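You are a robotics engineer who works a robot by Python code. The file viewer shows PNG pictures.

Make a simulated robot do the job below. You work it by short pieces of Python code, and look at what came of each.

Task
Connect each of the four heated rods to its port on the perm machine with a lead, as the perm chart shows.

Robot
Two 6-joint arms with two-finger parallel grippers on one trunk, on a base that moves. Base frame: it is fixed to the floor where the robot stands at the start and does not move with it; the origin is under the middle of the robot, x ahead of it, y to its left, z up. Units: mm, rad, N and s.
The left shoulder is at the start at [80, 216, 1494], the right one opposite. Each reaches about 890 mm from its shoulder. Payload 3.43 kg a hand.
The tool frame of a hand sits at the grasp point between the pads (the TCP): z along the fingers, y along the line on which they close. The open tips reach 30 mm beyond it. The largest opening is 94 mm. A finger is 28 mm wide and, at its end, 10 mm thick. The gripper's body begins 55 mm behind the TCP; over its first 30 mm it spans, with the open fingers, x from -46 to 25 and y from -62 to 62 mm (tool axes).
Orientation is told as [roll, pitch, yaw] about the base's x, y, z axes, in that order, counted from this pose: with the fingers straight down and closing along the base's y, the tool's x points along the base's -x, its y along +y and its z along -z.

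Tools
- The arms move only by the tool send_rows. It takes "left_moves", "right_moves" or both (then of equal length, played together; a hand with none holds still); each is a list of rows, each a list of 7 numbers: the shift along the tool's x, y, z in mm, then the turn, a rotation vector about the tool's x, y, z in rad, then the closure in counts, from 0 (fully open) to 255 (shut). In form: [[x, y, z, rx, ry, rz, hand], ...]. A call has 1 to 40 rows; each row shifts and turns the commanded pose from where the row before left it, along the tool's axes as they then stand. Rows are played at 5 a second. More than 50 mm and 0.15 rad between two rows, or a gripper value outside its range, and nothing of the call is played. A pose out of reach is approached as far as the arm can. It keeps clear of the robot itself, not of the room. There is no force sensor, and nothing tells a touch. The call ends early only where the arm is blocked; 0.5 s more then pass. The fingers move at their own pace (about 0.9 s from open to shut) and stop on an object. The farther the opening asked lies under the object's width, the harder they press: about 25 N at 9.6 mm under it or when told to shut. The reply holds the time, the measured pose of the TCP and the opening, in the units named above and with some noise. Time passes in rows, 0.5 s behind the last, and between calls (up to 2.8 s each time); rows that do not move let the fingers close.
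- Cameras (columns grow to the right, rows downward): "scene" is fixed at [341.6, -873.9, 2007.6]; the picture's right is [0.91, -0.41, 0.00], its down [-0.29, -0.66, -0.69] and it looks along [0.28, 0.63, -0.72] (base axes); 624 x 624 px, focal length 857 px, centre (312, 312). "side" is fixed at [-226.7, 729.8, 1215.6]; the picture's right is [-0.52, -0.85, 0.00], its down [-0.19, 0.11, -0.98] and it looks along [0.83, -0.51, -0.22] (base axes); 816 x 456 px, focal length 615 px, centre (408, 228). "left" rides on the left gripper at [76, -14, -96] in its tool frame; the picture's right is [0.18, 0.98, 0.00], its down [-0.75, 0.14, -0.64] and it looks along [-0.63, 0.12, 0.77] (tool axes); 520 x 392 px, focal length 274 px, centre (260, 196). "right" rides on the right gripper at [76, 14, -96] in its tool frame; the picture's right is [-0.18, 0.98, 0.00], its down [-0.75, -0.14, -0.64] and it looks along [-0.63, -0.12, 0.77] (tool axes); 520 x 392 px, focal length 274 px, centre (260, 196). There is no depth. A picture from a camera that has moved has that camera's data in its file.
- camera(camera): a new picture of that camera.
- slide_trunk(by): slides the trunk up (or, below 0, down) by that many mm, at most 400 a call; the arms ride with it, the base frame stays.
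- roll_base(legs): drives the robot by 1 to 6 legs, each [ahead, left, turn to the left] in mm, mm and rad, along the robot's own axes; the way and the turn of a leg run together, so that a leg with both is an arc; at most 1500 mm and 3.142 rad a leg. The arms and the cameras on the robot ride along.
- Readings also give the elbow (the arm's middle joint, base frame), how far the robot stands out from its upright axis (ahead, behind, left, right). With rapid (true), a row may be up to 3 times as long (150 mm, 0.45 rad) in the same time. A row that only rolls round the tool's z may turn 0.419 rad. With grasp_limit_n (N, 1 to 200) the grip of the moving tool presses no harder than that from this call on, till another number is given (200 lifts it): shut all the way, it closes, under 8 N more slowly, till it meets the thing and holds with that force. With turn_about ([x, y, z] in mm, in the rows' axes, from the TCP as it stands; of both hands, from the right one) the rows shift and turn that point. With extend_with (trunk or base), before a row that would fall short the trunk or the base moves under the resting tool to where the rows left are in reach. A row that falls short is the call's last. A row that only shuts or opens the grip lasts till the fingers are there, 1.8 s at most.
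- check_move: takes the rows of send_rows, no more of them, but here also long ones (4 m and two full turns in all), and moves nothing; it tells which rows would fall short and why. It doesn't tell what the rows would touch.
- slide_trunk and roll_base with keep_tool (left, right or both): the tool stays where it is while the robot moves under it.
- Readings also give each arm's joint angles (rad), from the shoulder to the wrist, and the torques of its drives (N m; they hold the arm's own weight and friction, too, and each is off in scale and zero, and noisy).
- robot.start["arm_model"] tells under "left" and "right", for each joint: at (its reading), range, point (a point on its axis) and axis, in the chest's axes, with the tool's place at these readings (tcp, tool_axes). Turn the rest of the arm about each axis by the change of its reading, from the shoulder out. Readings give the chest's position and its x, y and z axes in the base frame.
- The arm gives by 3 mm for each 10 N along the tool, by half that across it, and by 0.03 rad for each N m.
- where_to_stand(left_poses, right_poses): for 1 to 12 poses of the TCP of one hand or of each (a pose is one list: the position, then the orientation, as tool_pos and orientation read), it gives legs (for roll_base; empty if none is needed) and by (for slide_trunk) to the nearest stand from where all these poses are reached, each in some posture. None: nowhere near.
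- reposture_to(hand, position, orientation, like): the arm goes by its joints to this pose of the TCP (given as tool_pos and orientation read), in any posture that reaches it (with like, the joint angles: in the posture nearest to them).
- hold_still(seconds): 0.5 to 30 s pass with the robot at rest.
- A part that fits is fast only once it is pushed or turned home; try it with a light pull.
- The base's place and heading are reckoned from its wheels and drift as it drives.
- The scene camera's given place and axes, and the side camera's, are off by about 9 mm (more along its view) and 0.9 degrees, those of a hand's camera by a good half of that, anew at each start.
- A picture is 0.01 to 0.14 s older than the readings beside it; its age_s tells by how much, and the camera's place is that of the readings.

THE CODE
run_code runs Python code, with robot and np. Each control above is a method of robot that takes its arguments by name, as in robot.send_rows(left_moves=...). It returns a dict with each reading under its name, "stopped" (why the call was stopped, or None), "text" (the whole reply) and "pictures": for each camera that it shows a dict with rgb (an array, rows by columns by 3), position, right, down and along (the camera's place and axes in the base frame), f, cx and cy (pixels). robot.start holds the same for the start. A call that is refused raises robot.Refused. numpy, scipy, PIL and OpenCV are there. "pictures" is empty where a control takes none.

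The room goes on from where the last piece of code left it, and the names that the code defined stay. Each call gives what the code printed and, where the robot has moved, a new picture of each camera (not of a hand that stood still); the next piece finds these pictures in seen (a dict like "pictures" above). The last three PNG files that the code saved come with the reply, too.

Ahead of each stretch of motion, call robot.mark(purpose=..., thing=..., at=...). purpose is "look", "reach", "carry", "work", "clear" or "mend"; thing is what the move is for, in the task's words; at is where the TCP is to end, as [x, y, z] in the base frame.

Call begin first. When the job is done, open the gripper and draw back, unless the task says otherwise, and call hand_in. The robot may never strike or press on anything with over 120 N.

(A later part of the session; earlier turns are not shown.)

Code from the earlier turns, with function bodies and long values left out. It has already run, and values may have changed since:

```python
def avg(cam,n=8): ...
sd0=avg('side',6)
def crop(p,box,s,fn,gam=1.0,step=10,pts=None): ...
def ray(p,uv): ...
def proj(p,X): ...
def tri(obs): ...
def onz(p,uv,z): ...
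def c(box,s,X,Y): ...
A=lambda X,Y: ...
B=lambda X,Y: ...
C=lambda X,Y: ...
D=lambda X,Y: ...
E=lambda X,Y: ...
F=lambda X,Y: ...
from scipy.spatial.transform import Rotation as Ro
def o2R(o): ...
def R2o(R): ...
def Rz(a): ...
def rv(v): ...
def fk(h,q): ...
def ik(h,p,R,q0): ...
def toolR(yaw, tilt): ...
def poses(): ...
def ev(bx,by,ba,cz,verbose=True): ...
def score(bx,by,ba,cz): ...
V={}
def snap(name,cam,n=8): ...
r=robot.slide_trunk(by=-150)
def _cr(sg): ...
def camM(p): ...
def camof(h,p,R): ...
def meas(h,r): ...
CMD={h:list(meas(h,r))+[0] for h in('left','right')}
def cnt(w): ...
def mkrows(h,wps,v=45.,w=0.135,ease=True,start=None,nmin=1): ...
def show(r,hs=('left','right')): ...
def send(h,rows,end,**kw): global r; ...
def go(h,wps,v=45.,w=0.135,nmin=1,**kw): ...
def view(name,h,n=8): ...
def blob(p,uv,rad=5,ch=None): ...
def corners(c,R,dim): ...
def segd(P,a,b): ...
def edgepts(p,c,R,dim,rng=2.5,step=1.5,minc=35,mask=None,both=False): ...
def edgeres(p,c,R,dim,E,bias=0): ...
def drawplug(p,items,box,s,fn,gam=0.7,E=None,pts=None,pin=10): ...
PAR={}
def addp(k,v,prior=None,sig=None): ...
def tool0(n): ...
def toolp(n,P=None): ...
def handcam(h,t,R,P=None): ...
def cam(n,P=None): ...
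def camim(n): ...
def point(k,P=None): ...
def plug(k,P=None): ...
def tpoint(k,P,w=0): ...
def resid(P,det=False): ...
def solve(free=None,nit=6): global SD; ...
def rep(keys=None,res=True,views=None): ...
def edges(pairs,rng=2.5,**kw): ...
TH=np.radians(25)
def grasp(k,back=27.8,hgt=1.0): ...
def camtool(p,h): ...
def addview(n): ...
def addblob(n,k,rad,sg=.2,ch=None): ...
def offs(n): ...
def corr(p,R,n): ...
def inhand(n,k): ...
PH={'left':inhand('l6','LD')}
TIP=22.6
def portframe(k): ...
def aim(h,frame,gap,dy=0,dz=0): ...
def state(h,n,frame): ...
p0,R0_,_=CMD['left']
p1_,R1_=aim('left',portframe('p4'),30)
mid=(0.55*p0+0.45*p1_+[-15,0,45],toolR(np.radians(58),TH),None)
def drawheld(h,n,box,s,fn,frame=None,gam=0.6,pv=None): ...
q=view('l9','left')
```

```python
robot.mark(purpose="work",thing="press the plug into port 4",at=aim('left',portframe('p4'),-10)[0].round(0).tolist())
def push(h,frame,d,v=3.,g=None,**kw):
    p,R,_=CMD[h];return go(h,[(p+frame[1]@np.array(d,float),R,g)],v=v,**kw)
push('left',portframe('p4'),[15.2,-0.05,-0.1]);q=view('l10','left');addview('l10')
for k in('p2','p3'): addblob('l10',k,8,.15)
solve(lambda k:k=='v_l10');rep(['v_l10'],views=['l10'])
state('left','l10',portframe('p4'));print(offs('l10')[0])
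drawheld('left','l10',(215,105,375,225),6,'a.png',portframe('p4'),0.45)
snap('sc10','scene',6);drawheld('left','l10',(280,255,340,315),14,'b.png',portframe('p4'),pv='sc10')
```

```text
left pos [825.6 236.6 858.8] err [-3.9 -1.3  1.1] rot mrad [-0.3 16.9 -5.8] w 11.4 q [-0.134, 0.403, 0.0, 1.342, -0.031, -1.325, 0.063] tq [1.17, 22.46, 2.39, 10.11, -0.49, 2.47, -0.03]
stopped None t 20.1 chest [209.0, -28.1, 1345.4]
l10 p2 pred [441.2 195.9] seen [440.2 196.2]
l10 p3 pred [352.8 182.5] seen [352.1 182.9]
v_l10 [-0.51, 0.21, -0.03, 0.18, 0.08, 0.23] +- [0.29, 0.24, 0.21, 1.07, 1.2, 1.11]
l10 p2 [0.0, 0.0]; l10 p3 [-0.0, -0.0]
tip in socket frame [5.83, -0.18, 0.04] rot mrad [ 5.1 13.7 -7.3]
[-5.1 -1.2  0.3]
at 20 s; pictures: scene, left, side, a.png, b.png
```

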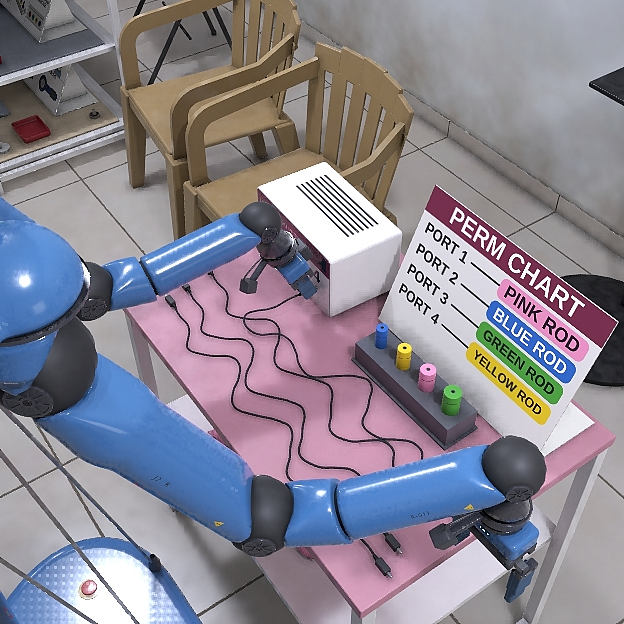

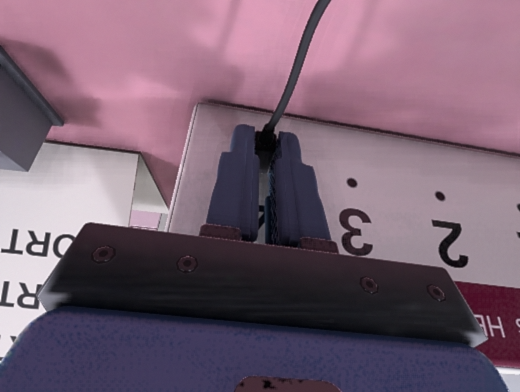

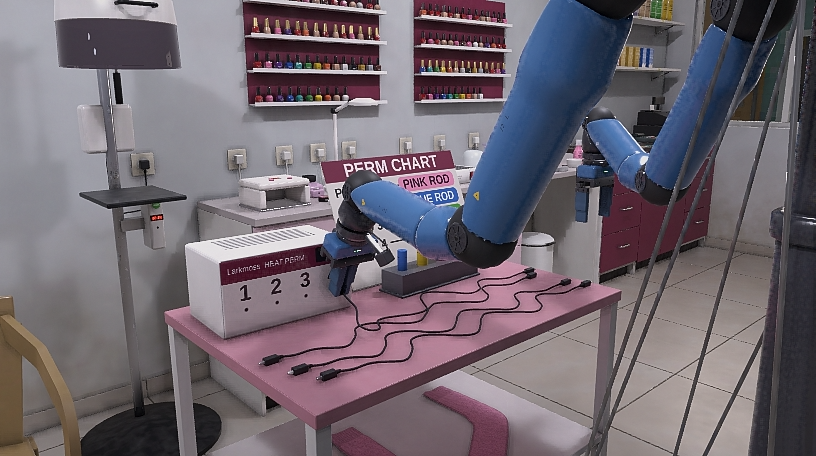

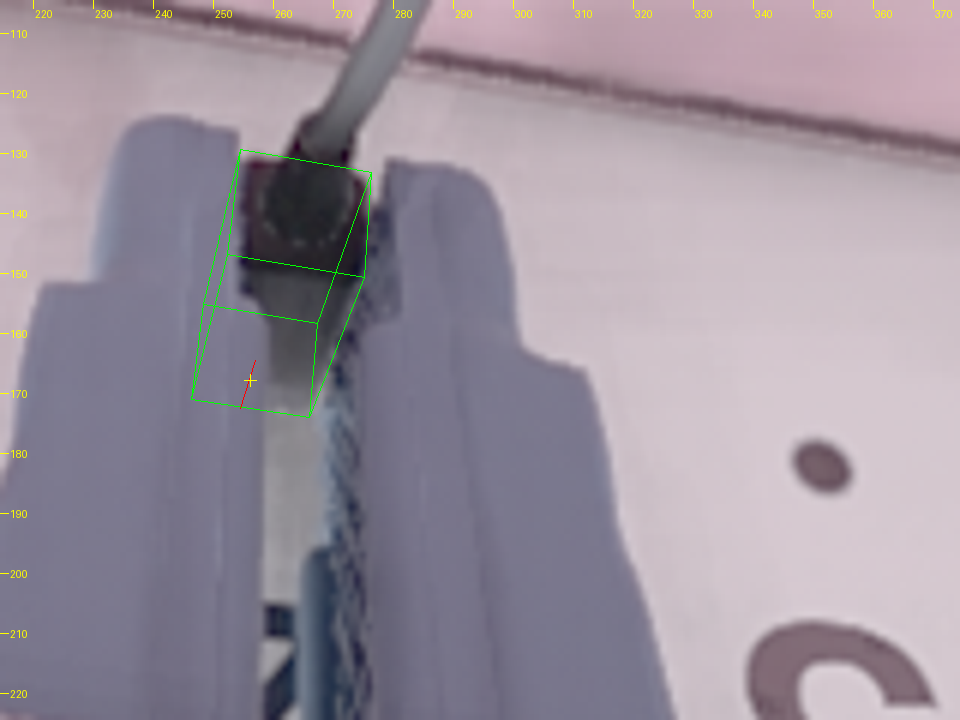

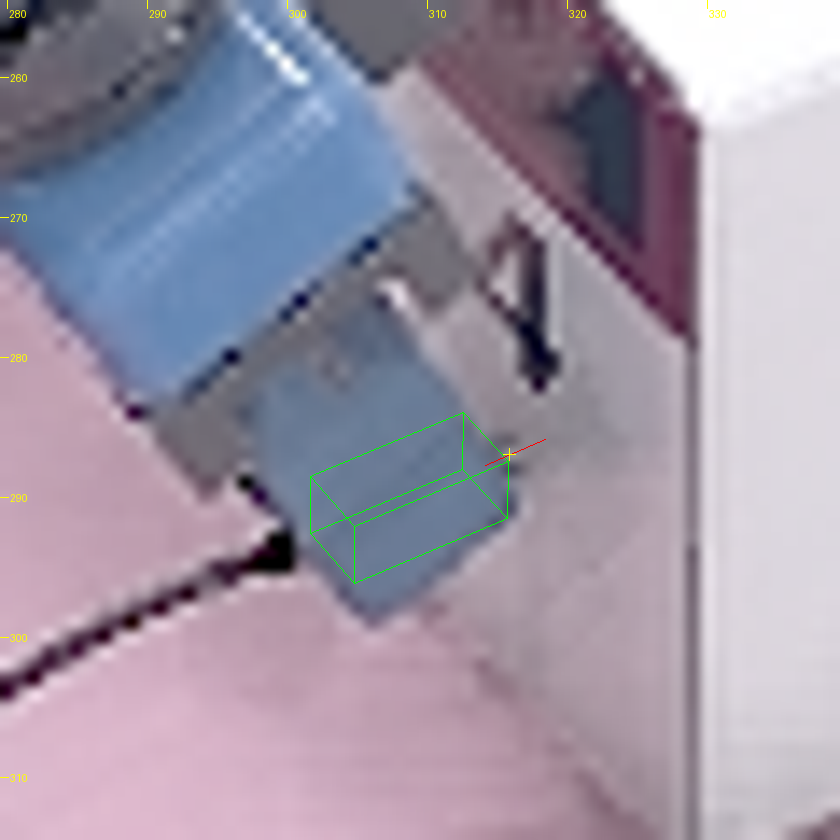

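```python
def chk(n,frame,ports,h='left',box=(215,105,375,225),rad=8):
    view(n,h);addview(n)
    for k in ports: addblob(n,k,rad,.15)
    solve(lambda k:k=='v_'+n);e=state(h,n,frame);print('offs',frame[1].T@offs(n)[0],'vfit',PAR['v_'+n])
    drawheld(h,n,box,6,'a.png',frame,0.45);return e
push('left',portframe('p4'),[6,0.3,0],v=2)
chk('l11',portframe('p4'),('p2','p3'))
snap('sc11','scene',6);drawheld('left','l11',(280,255,340,315),14,'b.png',portframe('p4'),pv='sc11')
```

```text
left pos [829.2 238.3 858. ] err [-6.2 -0.7  0.3] rot mrad [-0.3 16.9 -5.8] w 11.4 q [-0.134, 0.419, 0.0, 1.314, -0.031, -1.314, 0.063] tq [1.62, 23.37, 2.2, 10.55, -0.72, 3.0, -0.05]
stopped None t 21.1 chest [207.7, -29.0, 1345.2]
l11 p2 pred [444.1 193.4] seen [445.2 193.5]
l11 p3 pred [354.1 179.6] seen [355.3 179.8]
tip in socket frame [10.18, -0.16, 0.01] rot mrad [ 4.4 12.9 -7.6]
offs [-6.8 -0.8  0.2] vfit [ 0.2 -0.7 -0.   0.1  0.  -0.1]
at 21 s; pictures: scene, left, side, a.png, b.png
```

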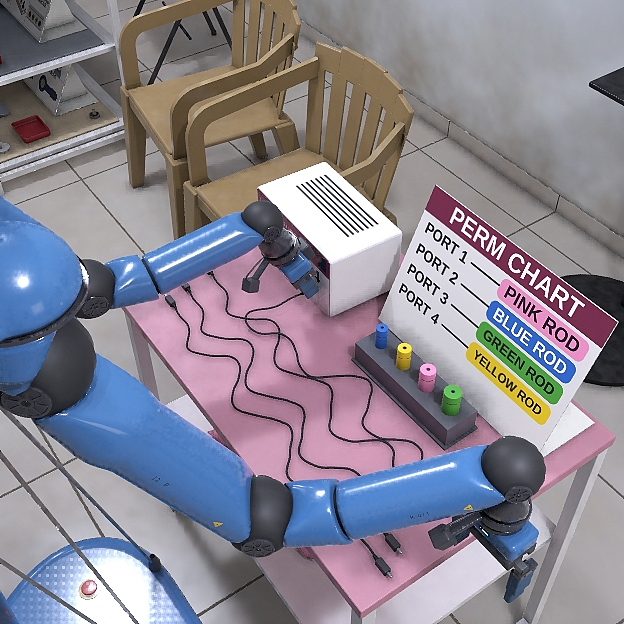

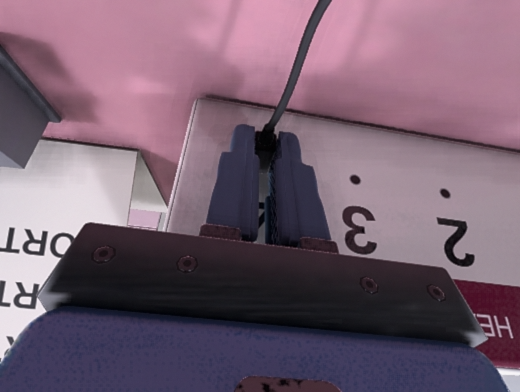

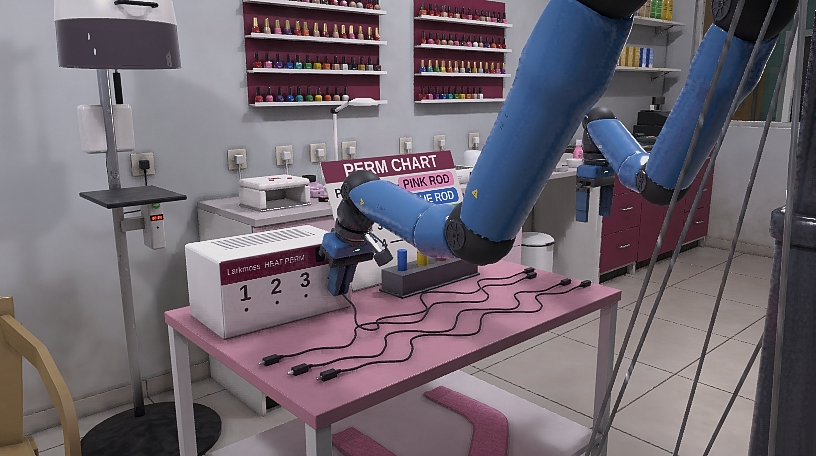

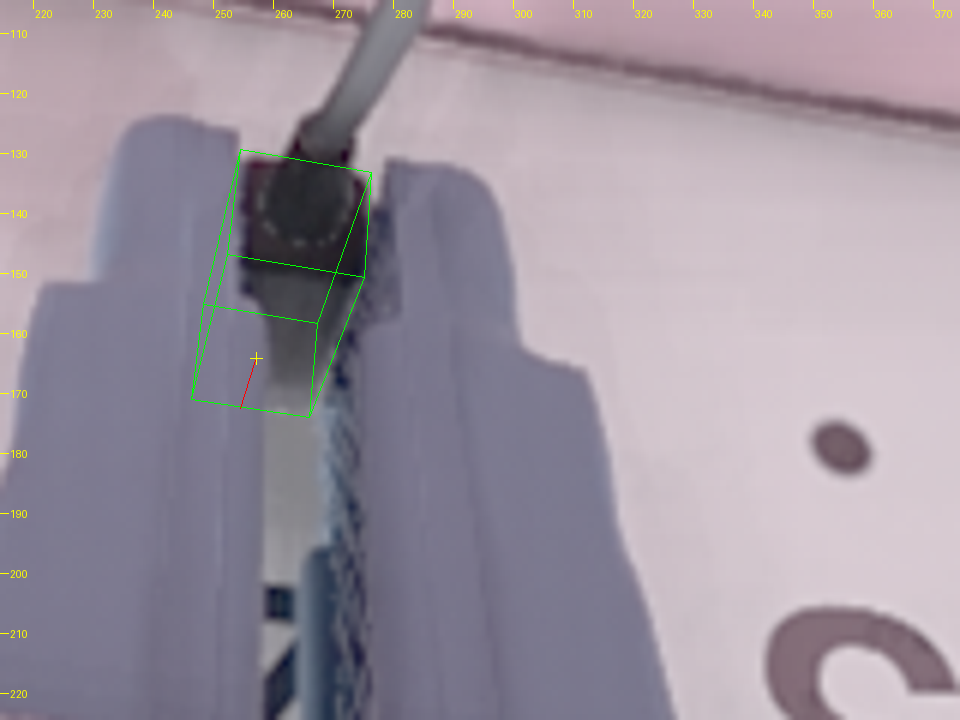

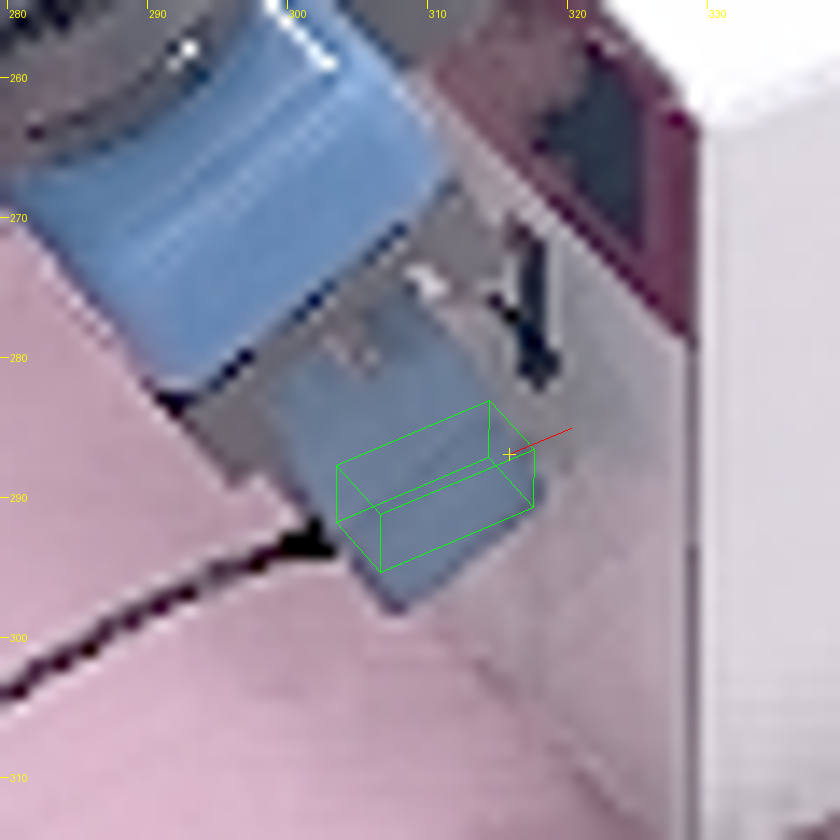

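```python
push('left',portframe('p4'),[3,0,0],v=1.5)
chk('l12',portframe('p4'),('p2','p3'))
snap('sd12','side',6)
for k in('p1','p2','p3'):
    uv=proj(cam('sd0'),point(k));print(k,np.round(blob(V['sd12'],uv,3)-blob(sd0,uv,3),2).tolist())
```

```text
left pos [829.4 238.3 858.2] err [-9.  -1.   0.5] rot mrad [-0.6 19.9 -5.8] w 11.4 q [-0.133, 0.426, 0.0, 1.304, -0.03, -1.318, 0.061] tq [1.56, 26.92, 2.48, 11.08, -0.88, 4.62, -0.02]
stopped None t 21.7 chest [206.1, -30.1, 1343.9]
l12 p2 pred [443.8 193. ] seen [445.3 193.5]
l12 p3 pred [353.8 179.1] seen [355.3 179.7]
tip in socket frame [10.33, -0.08, -0.15] rot mrad [ 4.8 18.1 -7.6]
offs [-9.6 -0.7  0.2] vfit [ 0.2 -0.9 -0.3 -0.1  0.  -0.1]
p1 [0.0, 0.0]
p2 [0.01, -0.0]
p3 [0.01, -0.01]
at 22 s; pictures: scene, side, a.png
```

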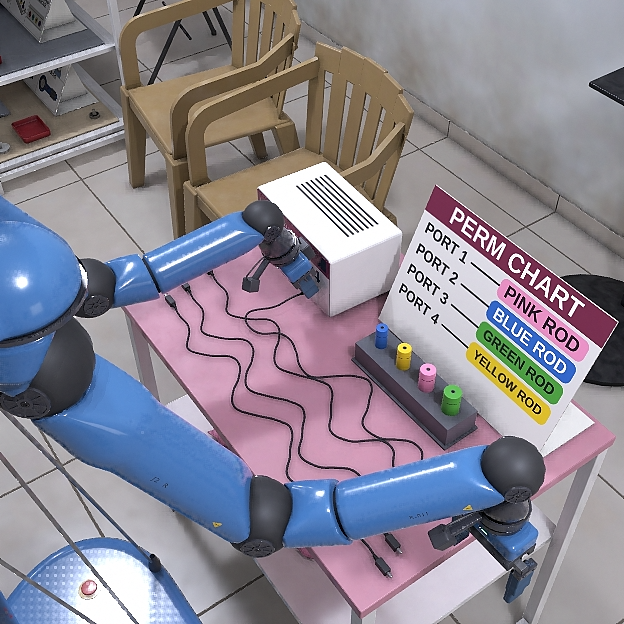

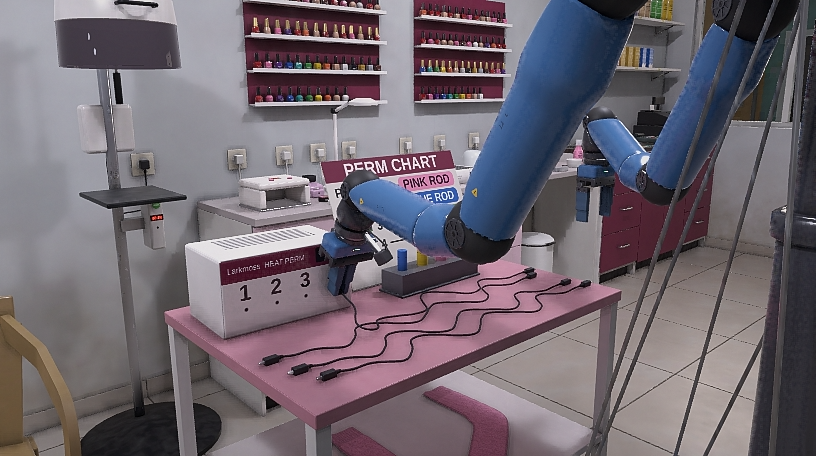

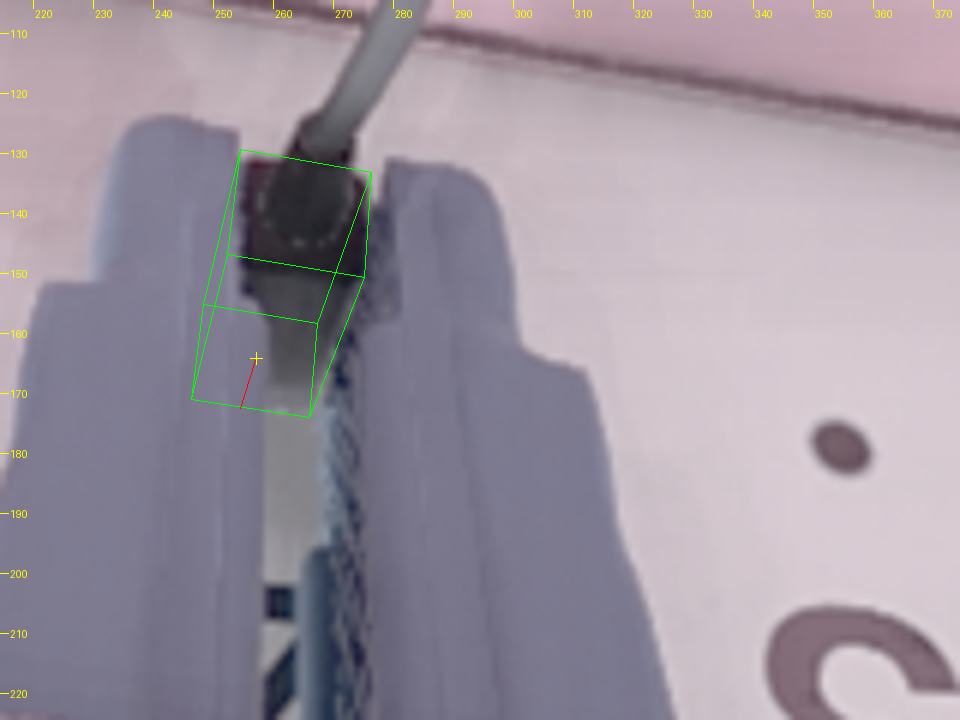

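```python
robot.mark(purpose="work",thing="light pull on the plug in port 4",at=aim('left',portframe('p4'),-10)[0].round(0).tolist())
push('left',portframe('p4'),[-12.3,-0.3,0],v=3)
chk('l13',portframe('p4'),('p2','p3'))
```

```text
left pos [828.8 238.2 857.6] err [ 2.6  0.7 -0.1] rot mrad [ 5.4  0.4 -3.1] w 11.3 q [-0.134, 0.4, 0.0, 1.344, -0.033, -1.309, 0.065] tq [-0.6, 16.08, 1.94, 8.34, -0.04, 0.14, -0.01]
stopped None t 23.1 chest [212.7, -28.9, 1345.7]
l13 p2 pred [445.4 192.7] seen [445.2 193.6]
l13 p3 pred [355.3 179. ] seen [355.3 179.8]
tip in socket frame [10.36, -0.08, -0.09] rot mrad [ 6.5 -3.5 -6.2]
offs [ 2.2 -0.5 -0.5] vfit [-0.3 -0.1 -0.4 -0.3  0.   0.3]
at 23 s; pictures: scene, right, side, a.png
```

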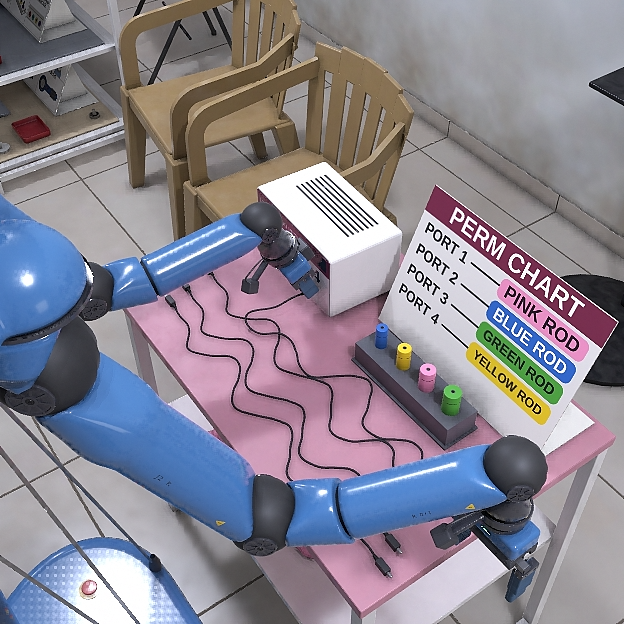

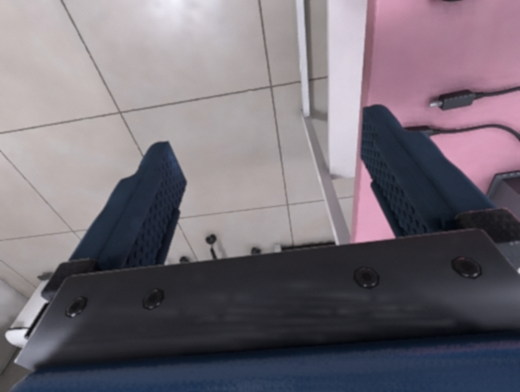

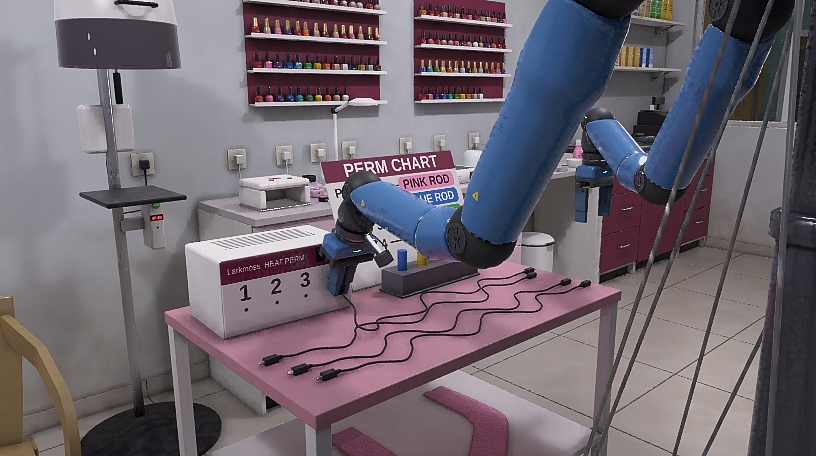

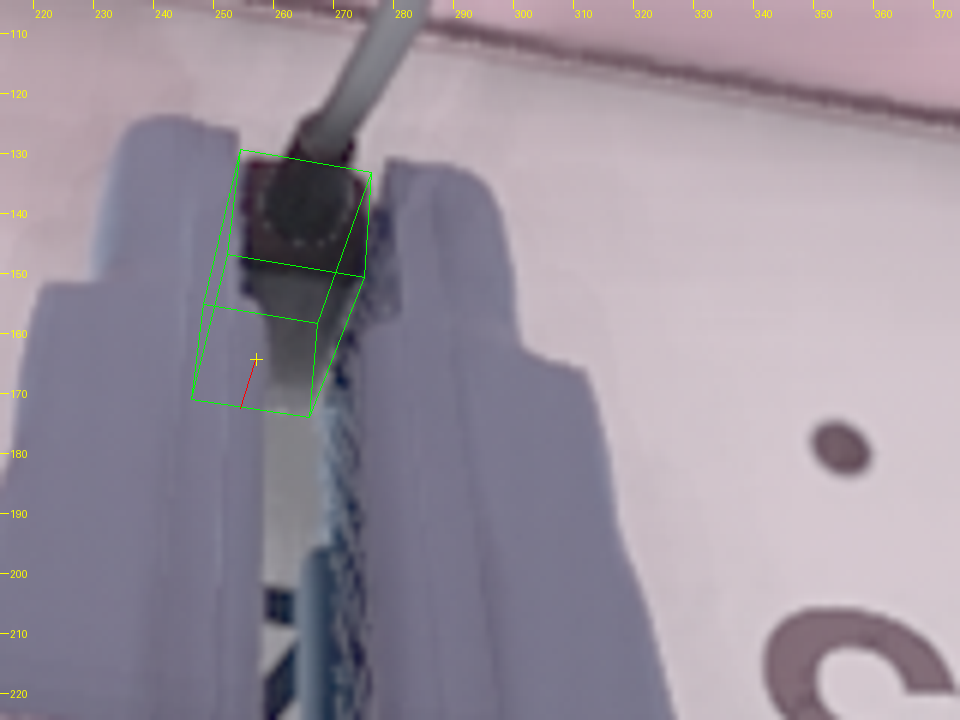

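```python
push('left',portframe('p4'),[-1.6,0,0],v=2)
chk('l14',portframe('p4'),('p2','p3'))
```

```text
left pos [827.8 238.1 856.4] err [ 3.2  0.8 -1.3] rot mrad [ 3.4 -5.8 -2.3] w 11.3 q [-0.136, 0.393, 0.0, 1.353, -0.035, -1.304, 0.068] tq [-0.5, 13.42, 2.17, 7.49, 0.06, -0.9, 0.0]
stopped None t 23.6 chest [213.0, -28.1, 1344.3]
l14 p2 pred [444.3 193.8] seen [444.9 193.7]
l14 p3 pred [354.5 180. ] seen [355.2 179.9]
tip in socket frame [10.15, -0.16, 0.17] rot mrad [ 5.3 -8.9 -5.3]
offs [ 3.4 -0.6 -0.5] vfit [ 0.1 -0.5  0.1  0.2  0.  -0. ]
at 24 s; pictures: scene, side, a.png
```

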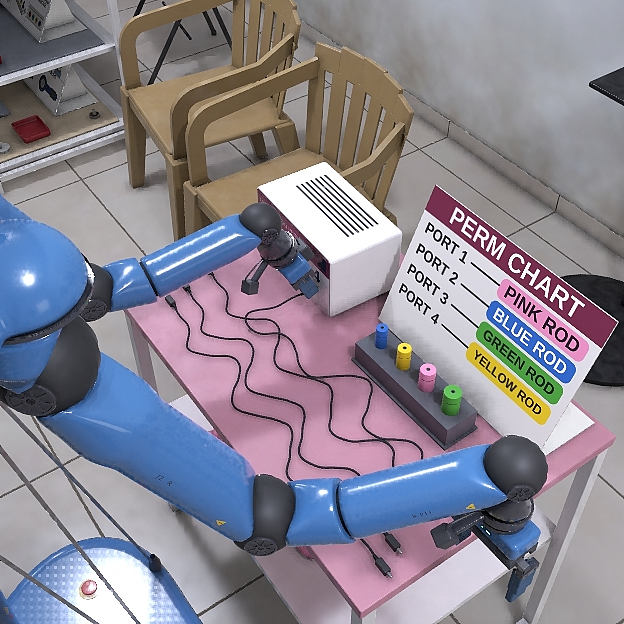

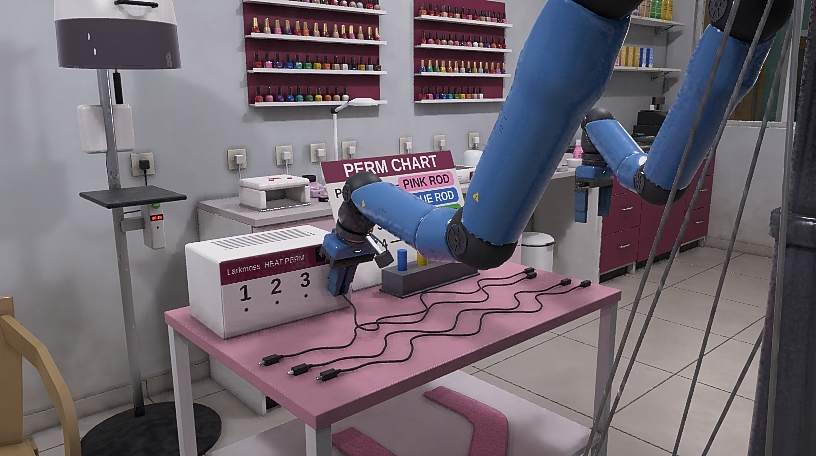

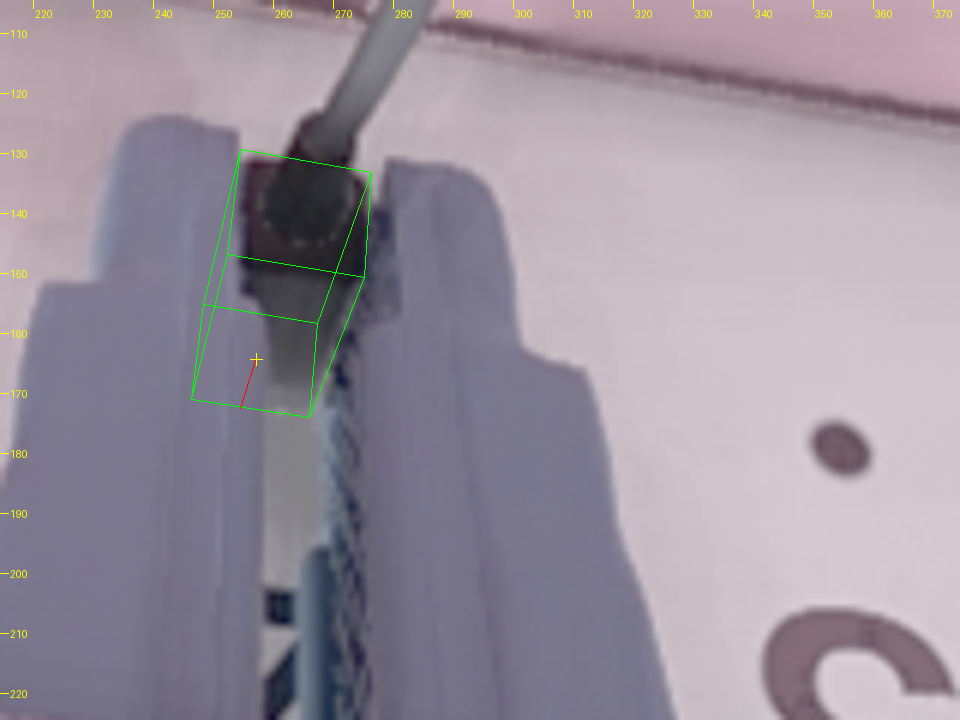

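```python
def release(h,frame,back=2.5,w=26):
    p,R,_=CMD[h];d=frame[1]@np.array([back,0,0])
    rows=[[*map(float,R.T@d),0,0,0,255],[0,0,0,0,0,0,cnt(w)]]
    return rows,[p+d,R,cnt(w)]
def cat(h,first,wps,**kw):
    rows,end=first;r2,end2,_=mkrows(h,wps,start=end,**kw);return rows+r2,end2
OFF={'left':np.array([1.0,-0.3,0.5]),'right':np.zeros(3)}
robot.mark(purpose="clear",thing="plug in port 4",at=(CMD['left'][0]-CMD['left'][1][:,2]*45).round(0).tolist())
f=release('left',portframe('p4'));p,R,_=f[1]
rows,end=cat('left',f,[(p-R[:,2]*45,R,None)],v=22)
send('left',rows,end);q=view('l15','left');addview('l15')
crop(q,(150,20,400,220),5,'a.png',0.6)
pg,Rg=grasp('LC')
robot.mark(purpose="reach",thing="left plug of the second lead",at=pg.round(0).tolist())
p,R,_=CMD['left'];pre=pg-Rg[:,2]*24-OFF['left']
go('left',[(0.5*(p+pre)+[-5,0,28],toolR(np.radians(58),TH),None),(pg-Rg[:,2]*55,toolR(np.radians(94),TH),None),(pre,Rg,None)],v=35,w=0.13);q=view('l16','left');addview('l16')
drawplug(camim('l16'),[plug(k) for k in('LA','LB','LC')],(200,50,460,210),5,'b.png')
```

```text
left pos [809.4 235.4 896.9] err [ 1.2  0.2 -1.6] rot mrad [ 1.3  4.  -2.8] w 26.2 q [-0.134, 0.361, 0.0, 1.531, -0.031, -1.461, 0.063] tq [0.75, 17.44, 2.34, 8.93, -0.06, 0.41, -0.13]
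stopped None t 25.6 chest [211.6, -28.9, 1345.7]
left pos [695.6 408.2 836.2] err [-1.2  2.4 -0. ] rot mrad [ 0.3  1.9 -2.7] w 26.2 q [0.07, 0.349, 0.0, 1.354, -0.44, -1.656, 1.44] tq [-0.35, 15.56, 2.09, 7.66, -0.55, 0.13, 0.02]
stopped None t 28.9 chest [211.6, -28.8, 1345.7]
at 29 s; pictures: scene, left, side, a.png, b.png
```

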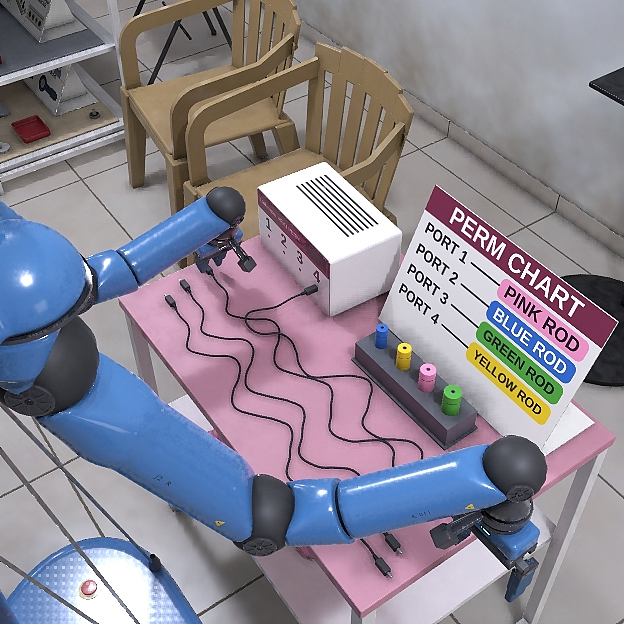

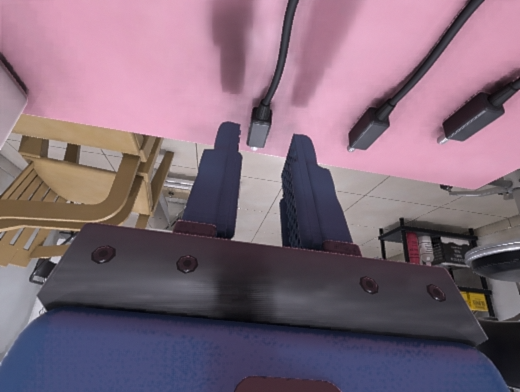

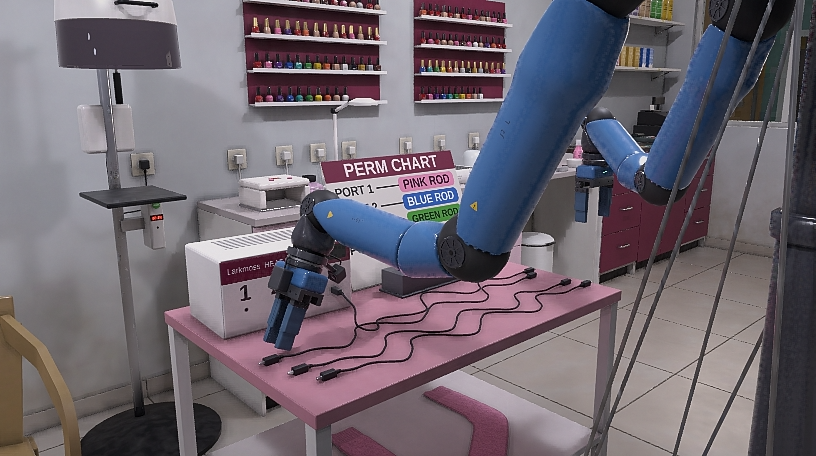

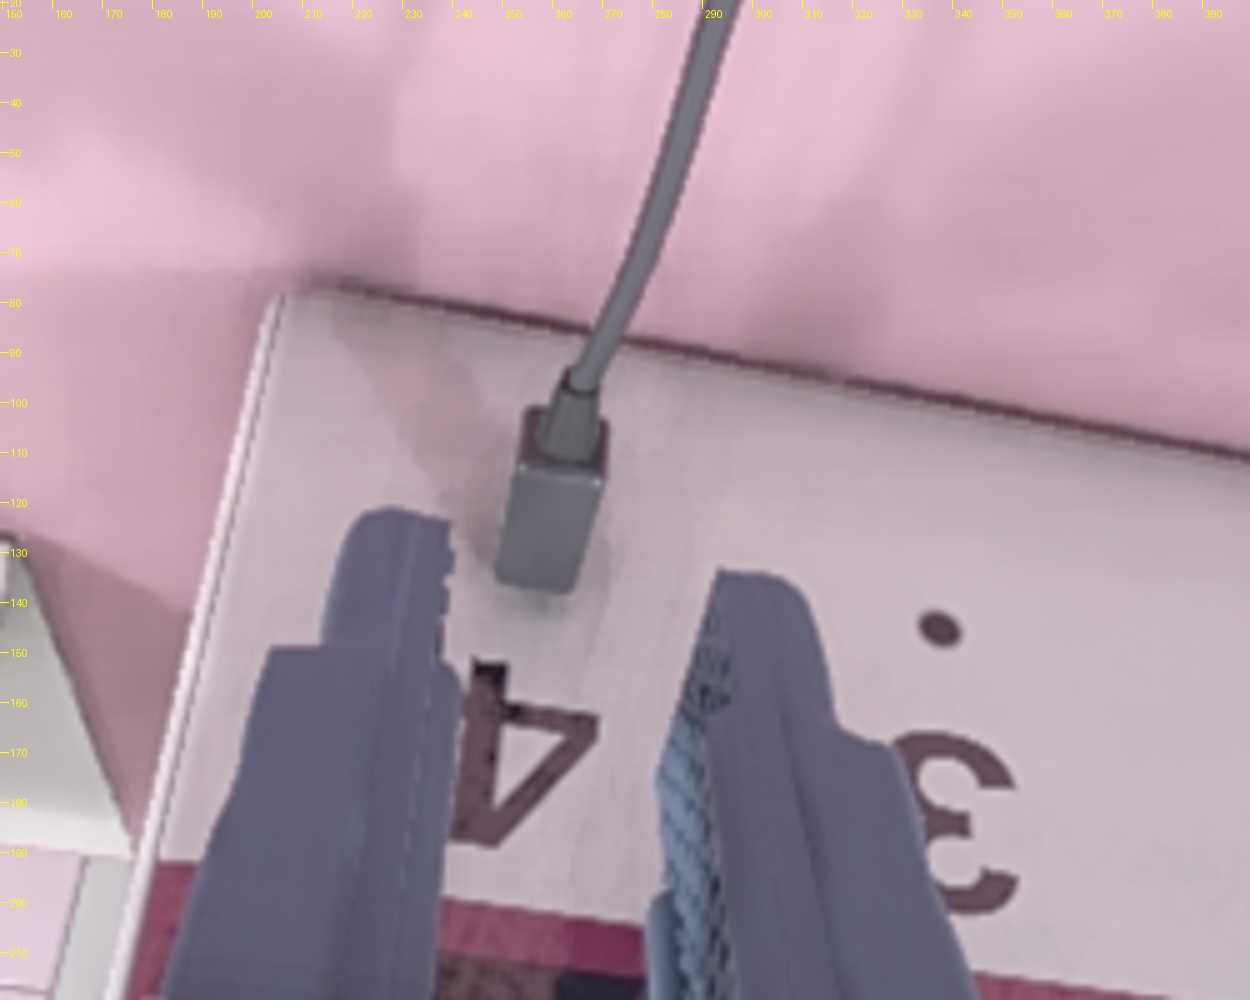

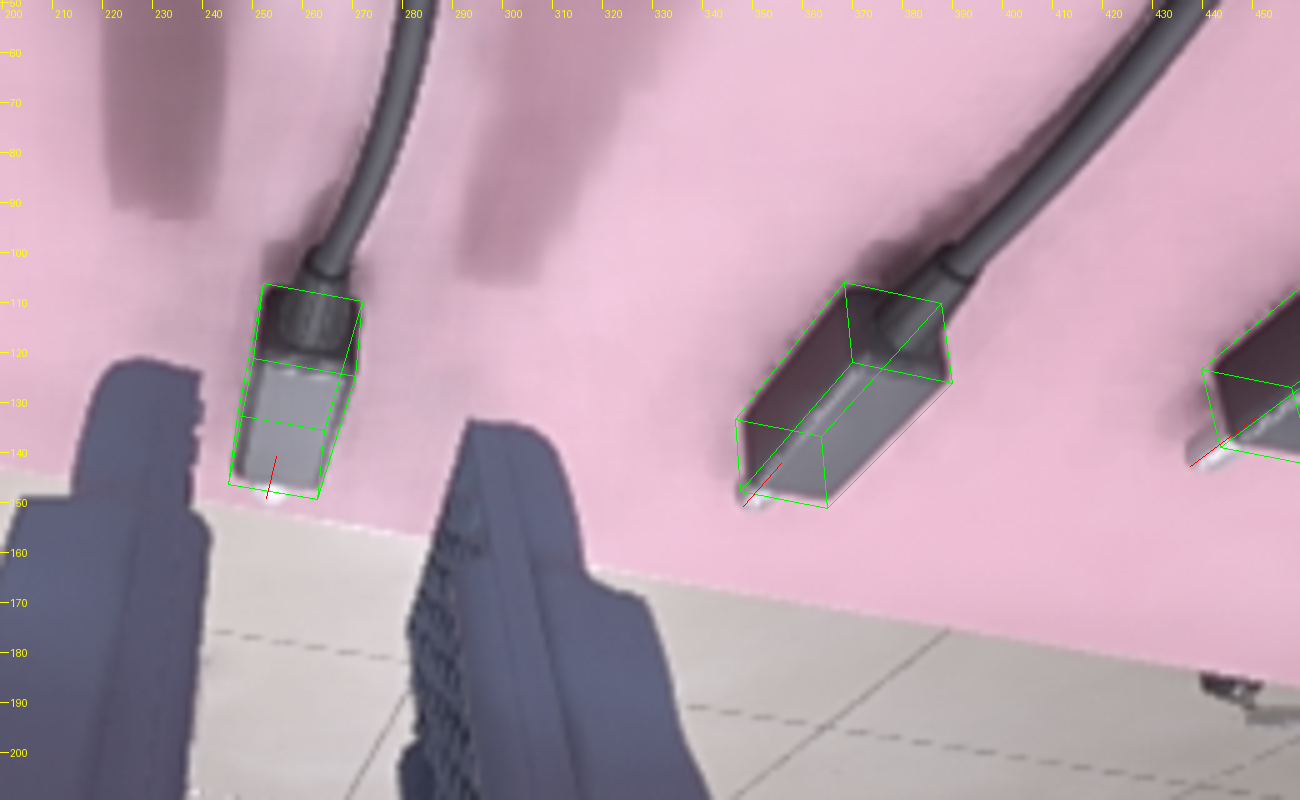

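```python
def fitview(n,ks,rng=2):
    pp=[(n,k) for k in ks]
    for rg in(rng,1.5):
        edges(pp,rg);solve(lambda k:k=='v_'+n or k in['pl_'+x for x in ks])
    rep(['v_'+n]+['pl_'+k for k in ks],views=[n])
def cornerin(n,k):
    t,R=toolp(n);c_,Rp,_=plug(k);cp=Rp.T@(t+R@[14,0,30]-c_);print('corner in plug frame',cp,'offs',offs(n)[0]);return cp
fitview('l16',['LC','LB','LA']);cornerin('l16','LC')
pg,Rg=grasp('LC');o=0.5*(offs('l16')[0]+OFF['left'])
go('left',[(pg-o,Rg,None)],v=12);view('l17','left');addview('l17')
fitview('l17',['LC','LB','LA'],3);cornerin('l17','LC')
drawplug(camim('l17'),[plug(k) for k in('LA','LB','LC')],(200,80,460,220),5,'b.png')
```

```text
v_l16 [0.13, 0.38, 0.36, 0.45, -0.56, 0.03] +- [0.09, 0.15, 0.13, 1.12, 1.04, 1.08]
pl_LC [693.28, 430.38, 1752.16] +- [0.05, 0.11, 4.17]
pl_LB [634.5, 403.08, 1721.17] +- [0.04, 0.07, 4.46]
pl_LA [592.84, 372.36, 1733.59] +- [0.06, 0.11, 6.48]
l16 LCe 0.25(50); l16 LBe 0.13(60); l16 LAe 0.12(81)
corner in plug frame [-23.2   2.1  16.8] offs [-1.4  1.4  0.1]
left pos [695.9 416.3 812.3] err [-0.3  1.4 -2.4] rot mrad [ 2.3  2.3 -3.3] w 26.2 q [0.086, 0.36, 0.0, 1.269, -0.436, -1.583, 1.457] tq [0.1, 16.94, 2.08, 8.09, -0.57, 0.07, -0.03]
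stopped None t 29.8 chest [211.5, -28.8, 1345.7]
v_l17 [-0.47, -0.66, 1.29, -0.18, -0.65, -0.3] +- [0.07, 0.13, 0.11, 1.1, 0.97, 1.05]
pl_LC [693.28, 430.37, 1755.93] +- [0.04, 0.1, 3.26]
pl_LB [634.5, 403.08, 1721.05] +- [0.03, 0.06, 3.83]
pl_LA [592.85, 372.37, 1737.11] +- [0.05, 0.07, 5.28]
l17 LCe 0.48(53); l17 LBe 0.13(67); l17 LAe 0.21(71)
corner in plug frame [-15.4   0.5  -5.2] offs [-0.6  0.1 -0.3]
at 30 s; pictures: scene, left, side, b.png
```

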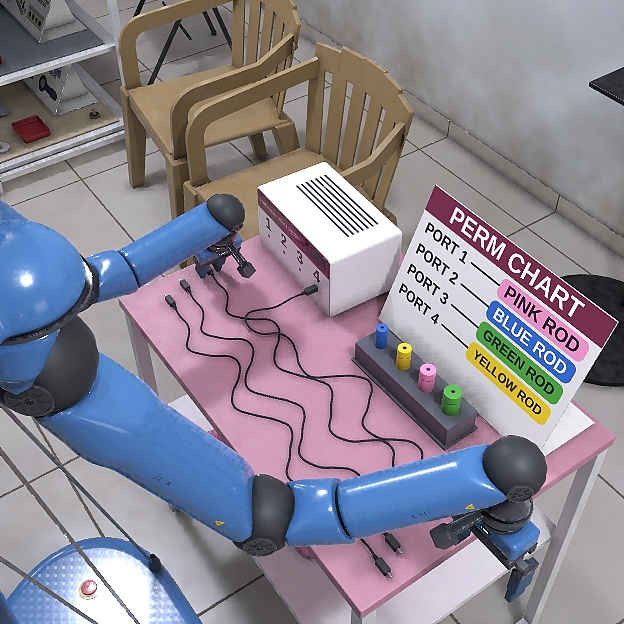

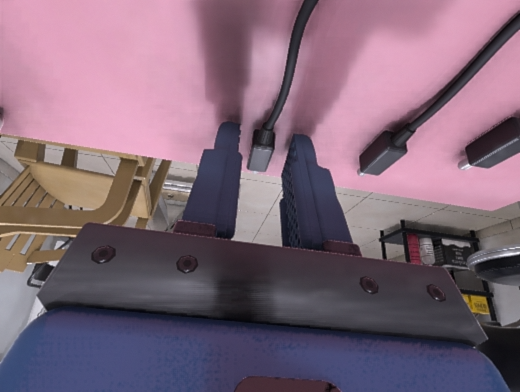

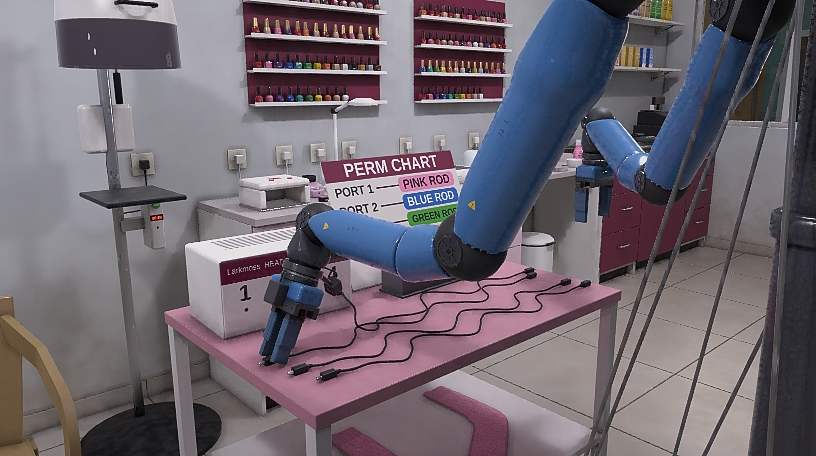

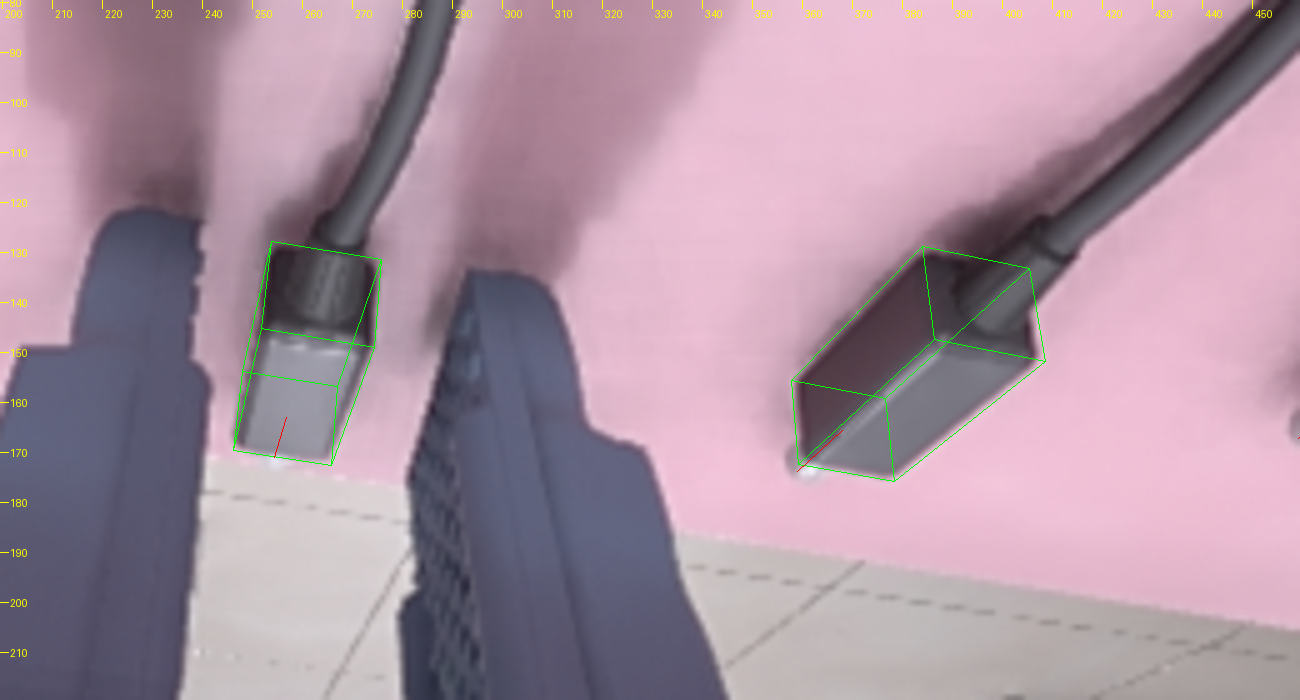

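```python
def close(h):
    p,R,_=CMD[h];return send(h,[[0,0,0,0,0,0,255]],[p,R,255])
close('left');view('l18','left');addview('l18')
PH['left']=inhand('l17','LC');print(PH['left'][0])
drawheld('left','l18',(215,105,315,205),8,'b.png',None,0.45)
assert 10<r['left_grip_width']<13
p0,R0_,_=CMD['left'];p1_,R1_=aim('left',portframe('p2'),18)
robot.mark(purpose="carry",thing="left plug of the second lead to port 2",at=aim('left',portframe('p2'),-10)[0].round(0).tolist())
go('left',[(p0+[2,-3,25],R0_,None),(0.5*p0+0.5*p1_+[-8,0,30],toolR(np.radians(50),TH),None),(aim('left',portframe('p2'),34,0,4)[0],toolR(np.radians(14),TH),None),(p1_-OFF['left'],R1_,None)],v=28,w=0.125)
chk('l19',portframe('p2'),('p1','p3'),box=(150,105,375,225))
```

```text
left pos [696.1 414.7 813.6] err [-0.1 -0.2 -1.1] rot mrad [ 2.3  2.3 -3.3] w 11.3 q [0.086, 0.36, 0.0, 1.271, -0.436, -1.585, 1.456] tq [0.19, 16.5, 2.23, 8.17, -0.58, 0.01, -0.1]
stopped None t 30.5 chest [211.5, -28.9, 1345.7]
[-2.2  0.  31.8]
left pos [785.8 356.9 857.2] err [ 1.9 -0.  -0.4] rot mrad [-4.   2.4  3.3] w 11.5 q [0.126, 0.34, 0.0, 1.436, 0.084, -1.346, -0.187] tq [-0.11, 16.15, 2.26, 9.21, -0.07, 0.49, 0.01]
stopped None t 34.0 chest [211.6, -28.9, 1345.7]
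l19 p1 pred [335.7 198. ] seen [336.  197.4]
l19 p3 pred [158.9 170.3] seen [159.7 169.8]
tip in socket frame [-17.83, 0.16, -0.11] rot mrad [-2.1  2.8  3.1]
offs [ 1.2 -0.3  0.5] vfit [-0.1 -0.3  0.5  0.1 -0.1 -0.1]
at 34 s; pictures: scene, left, side, b.png, a.png
```

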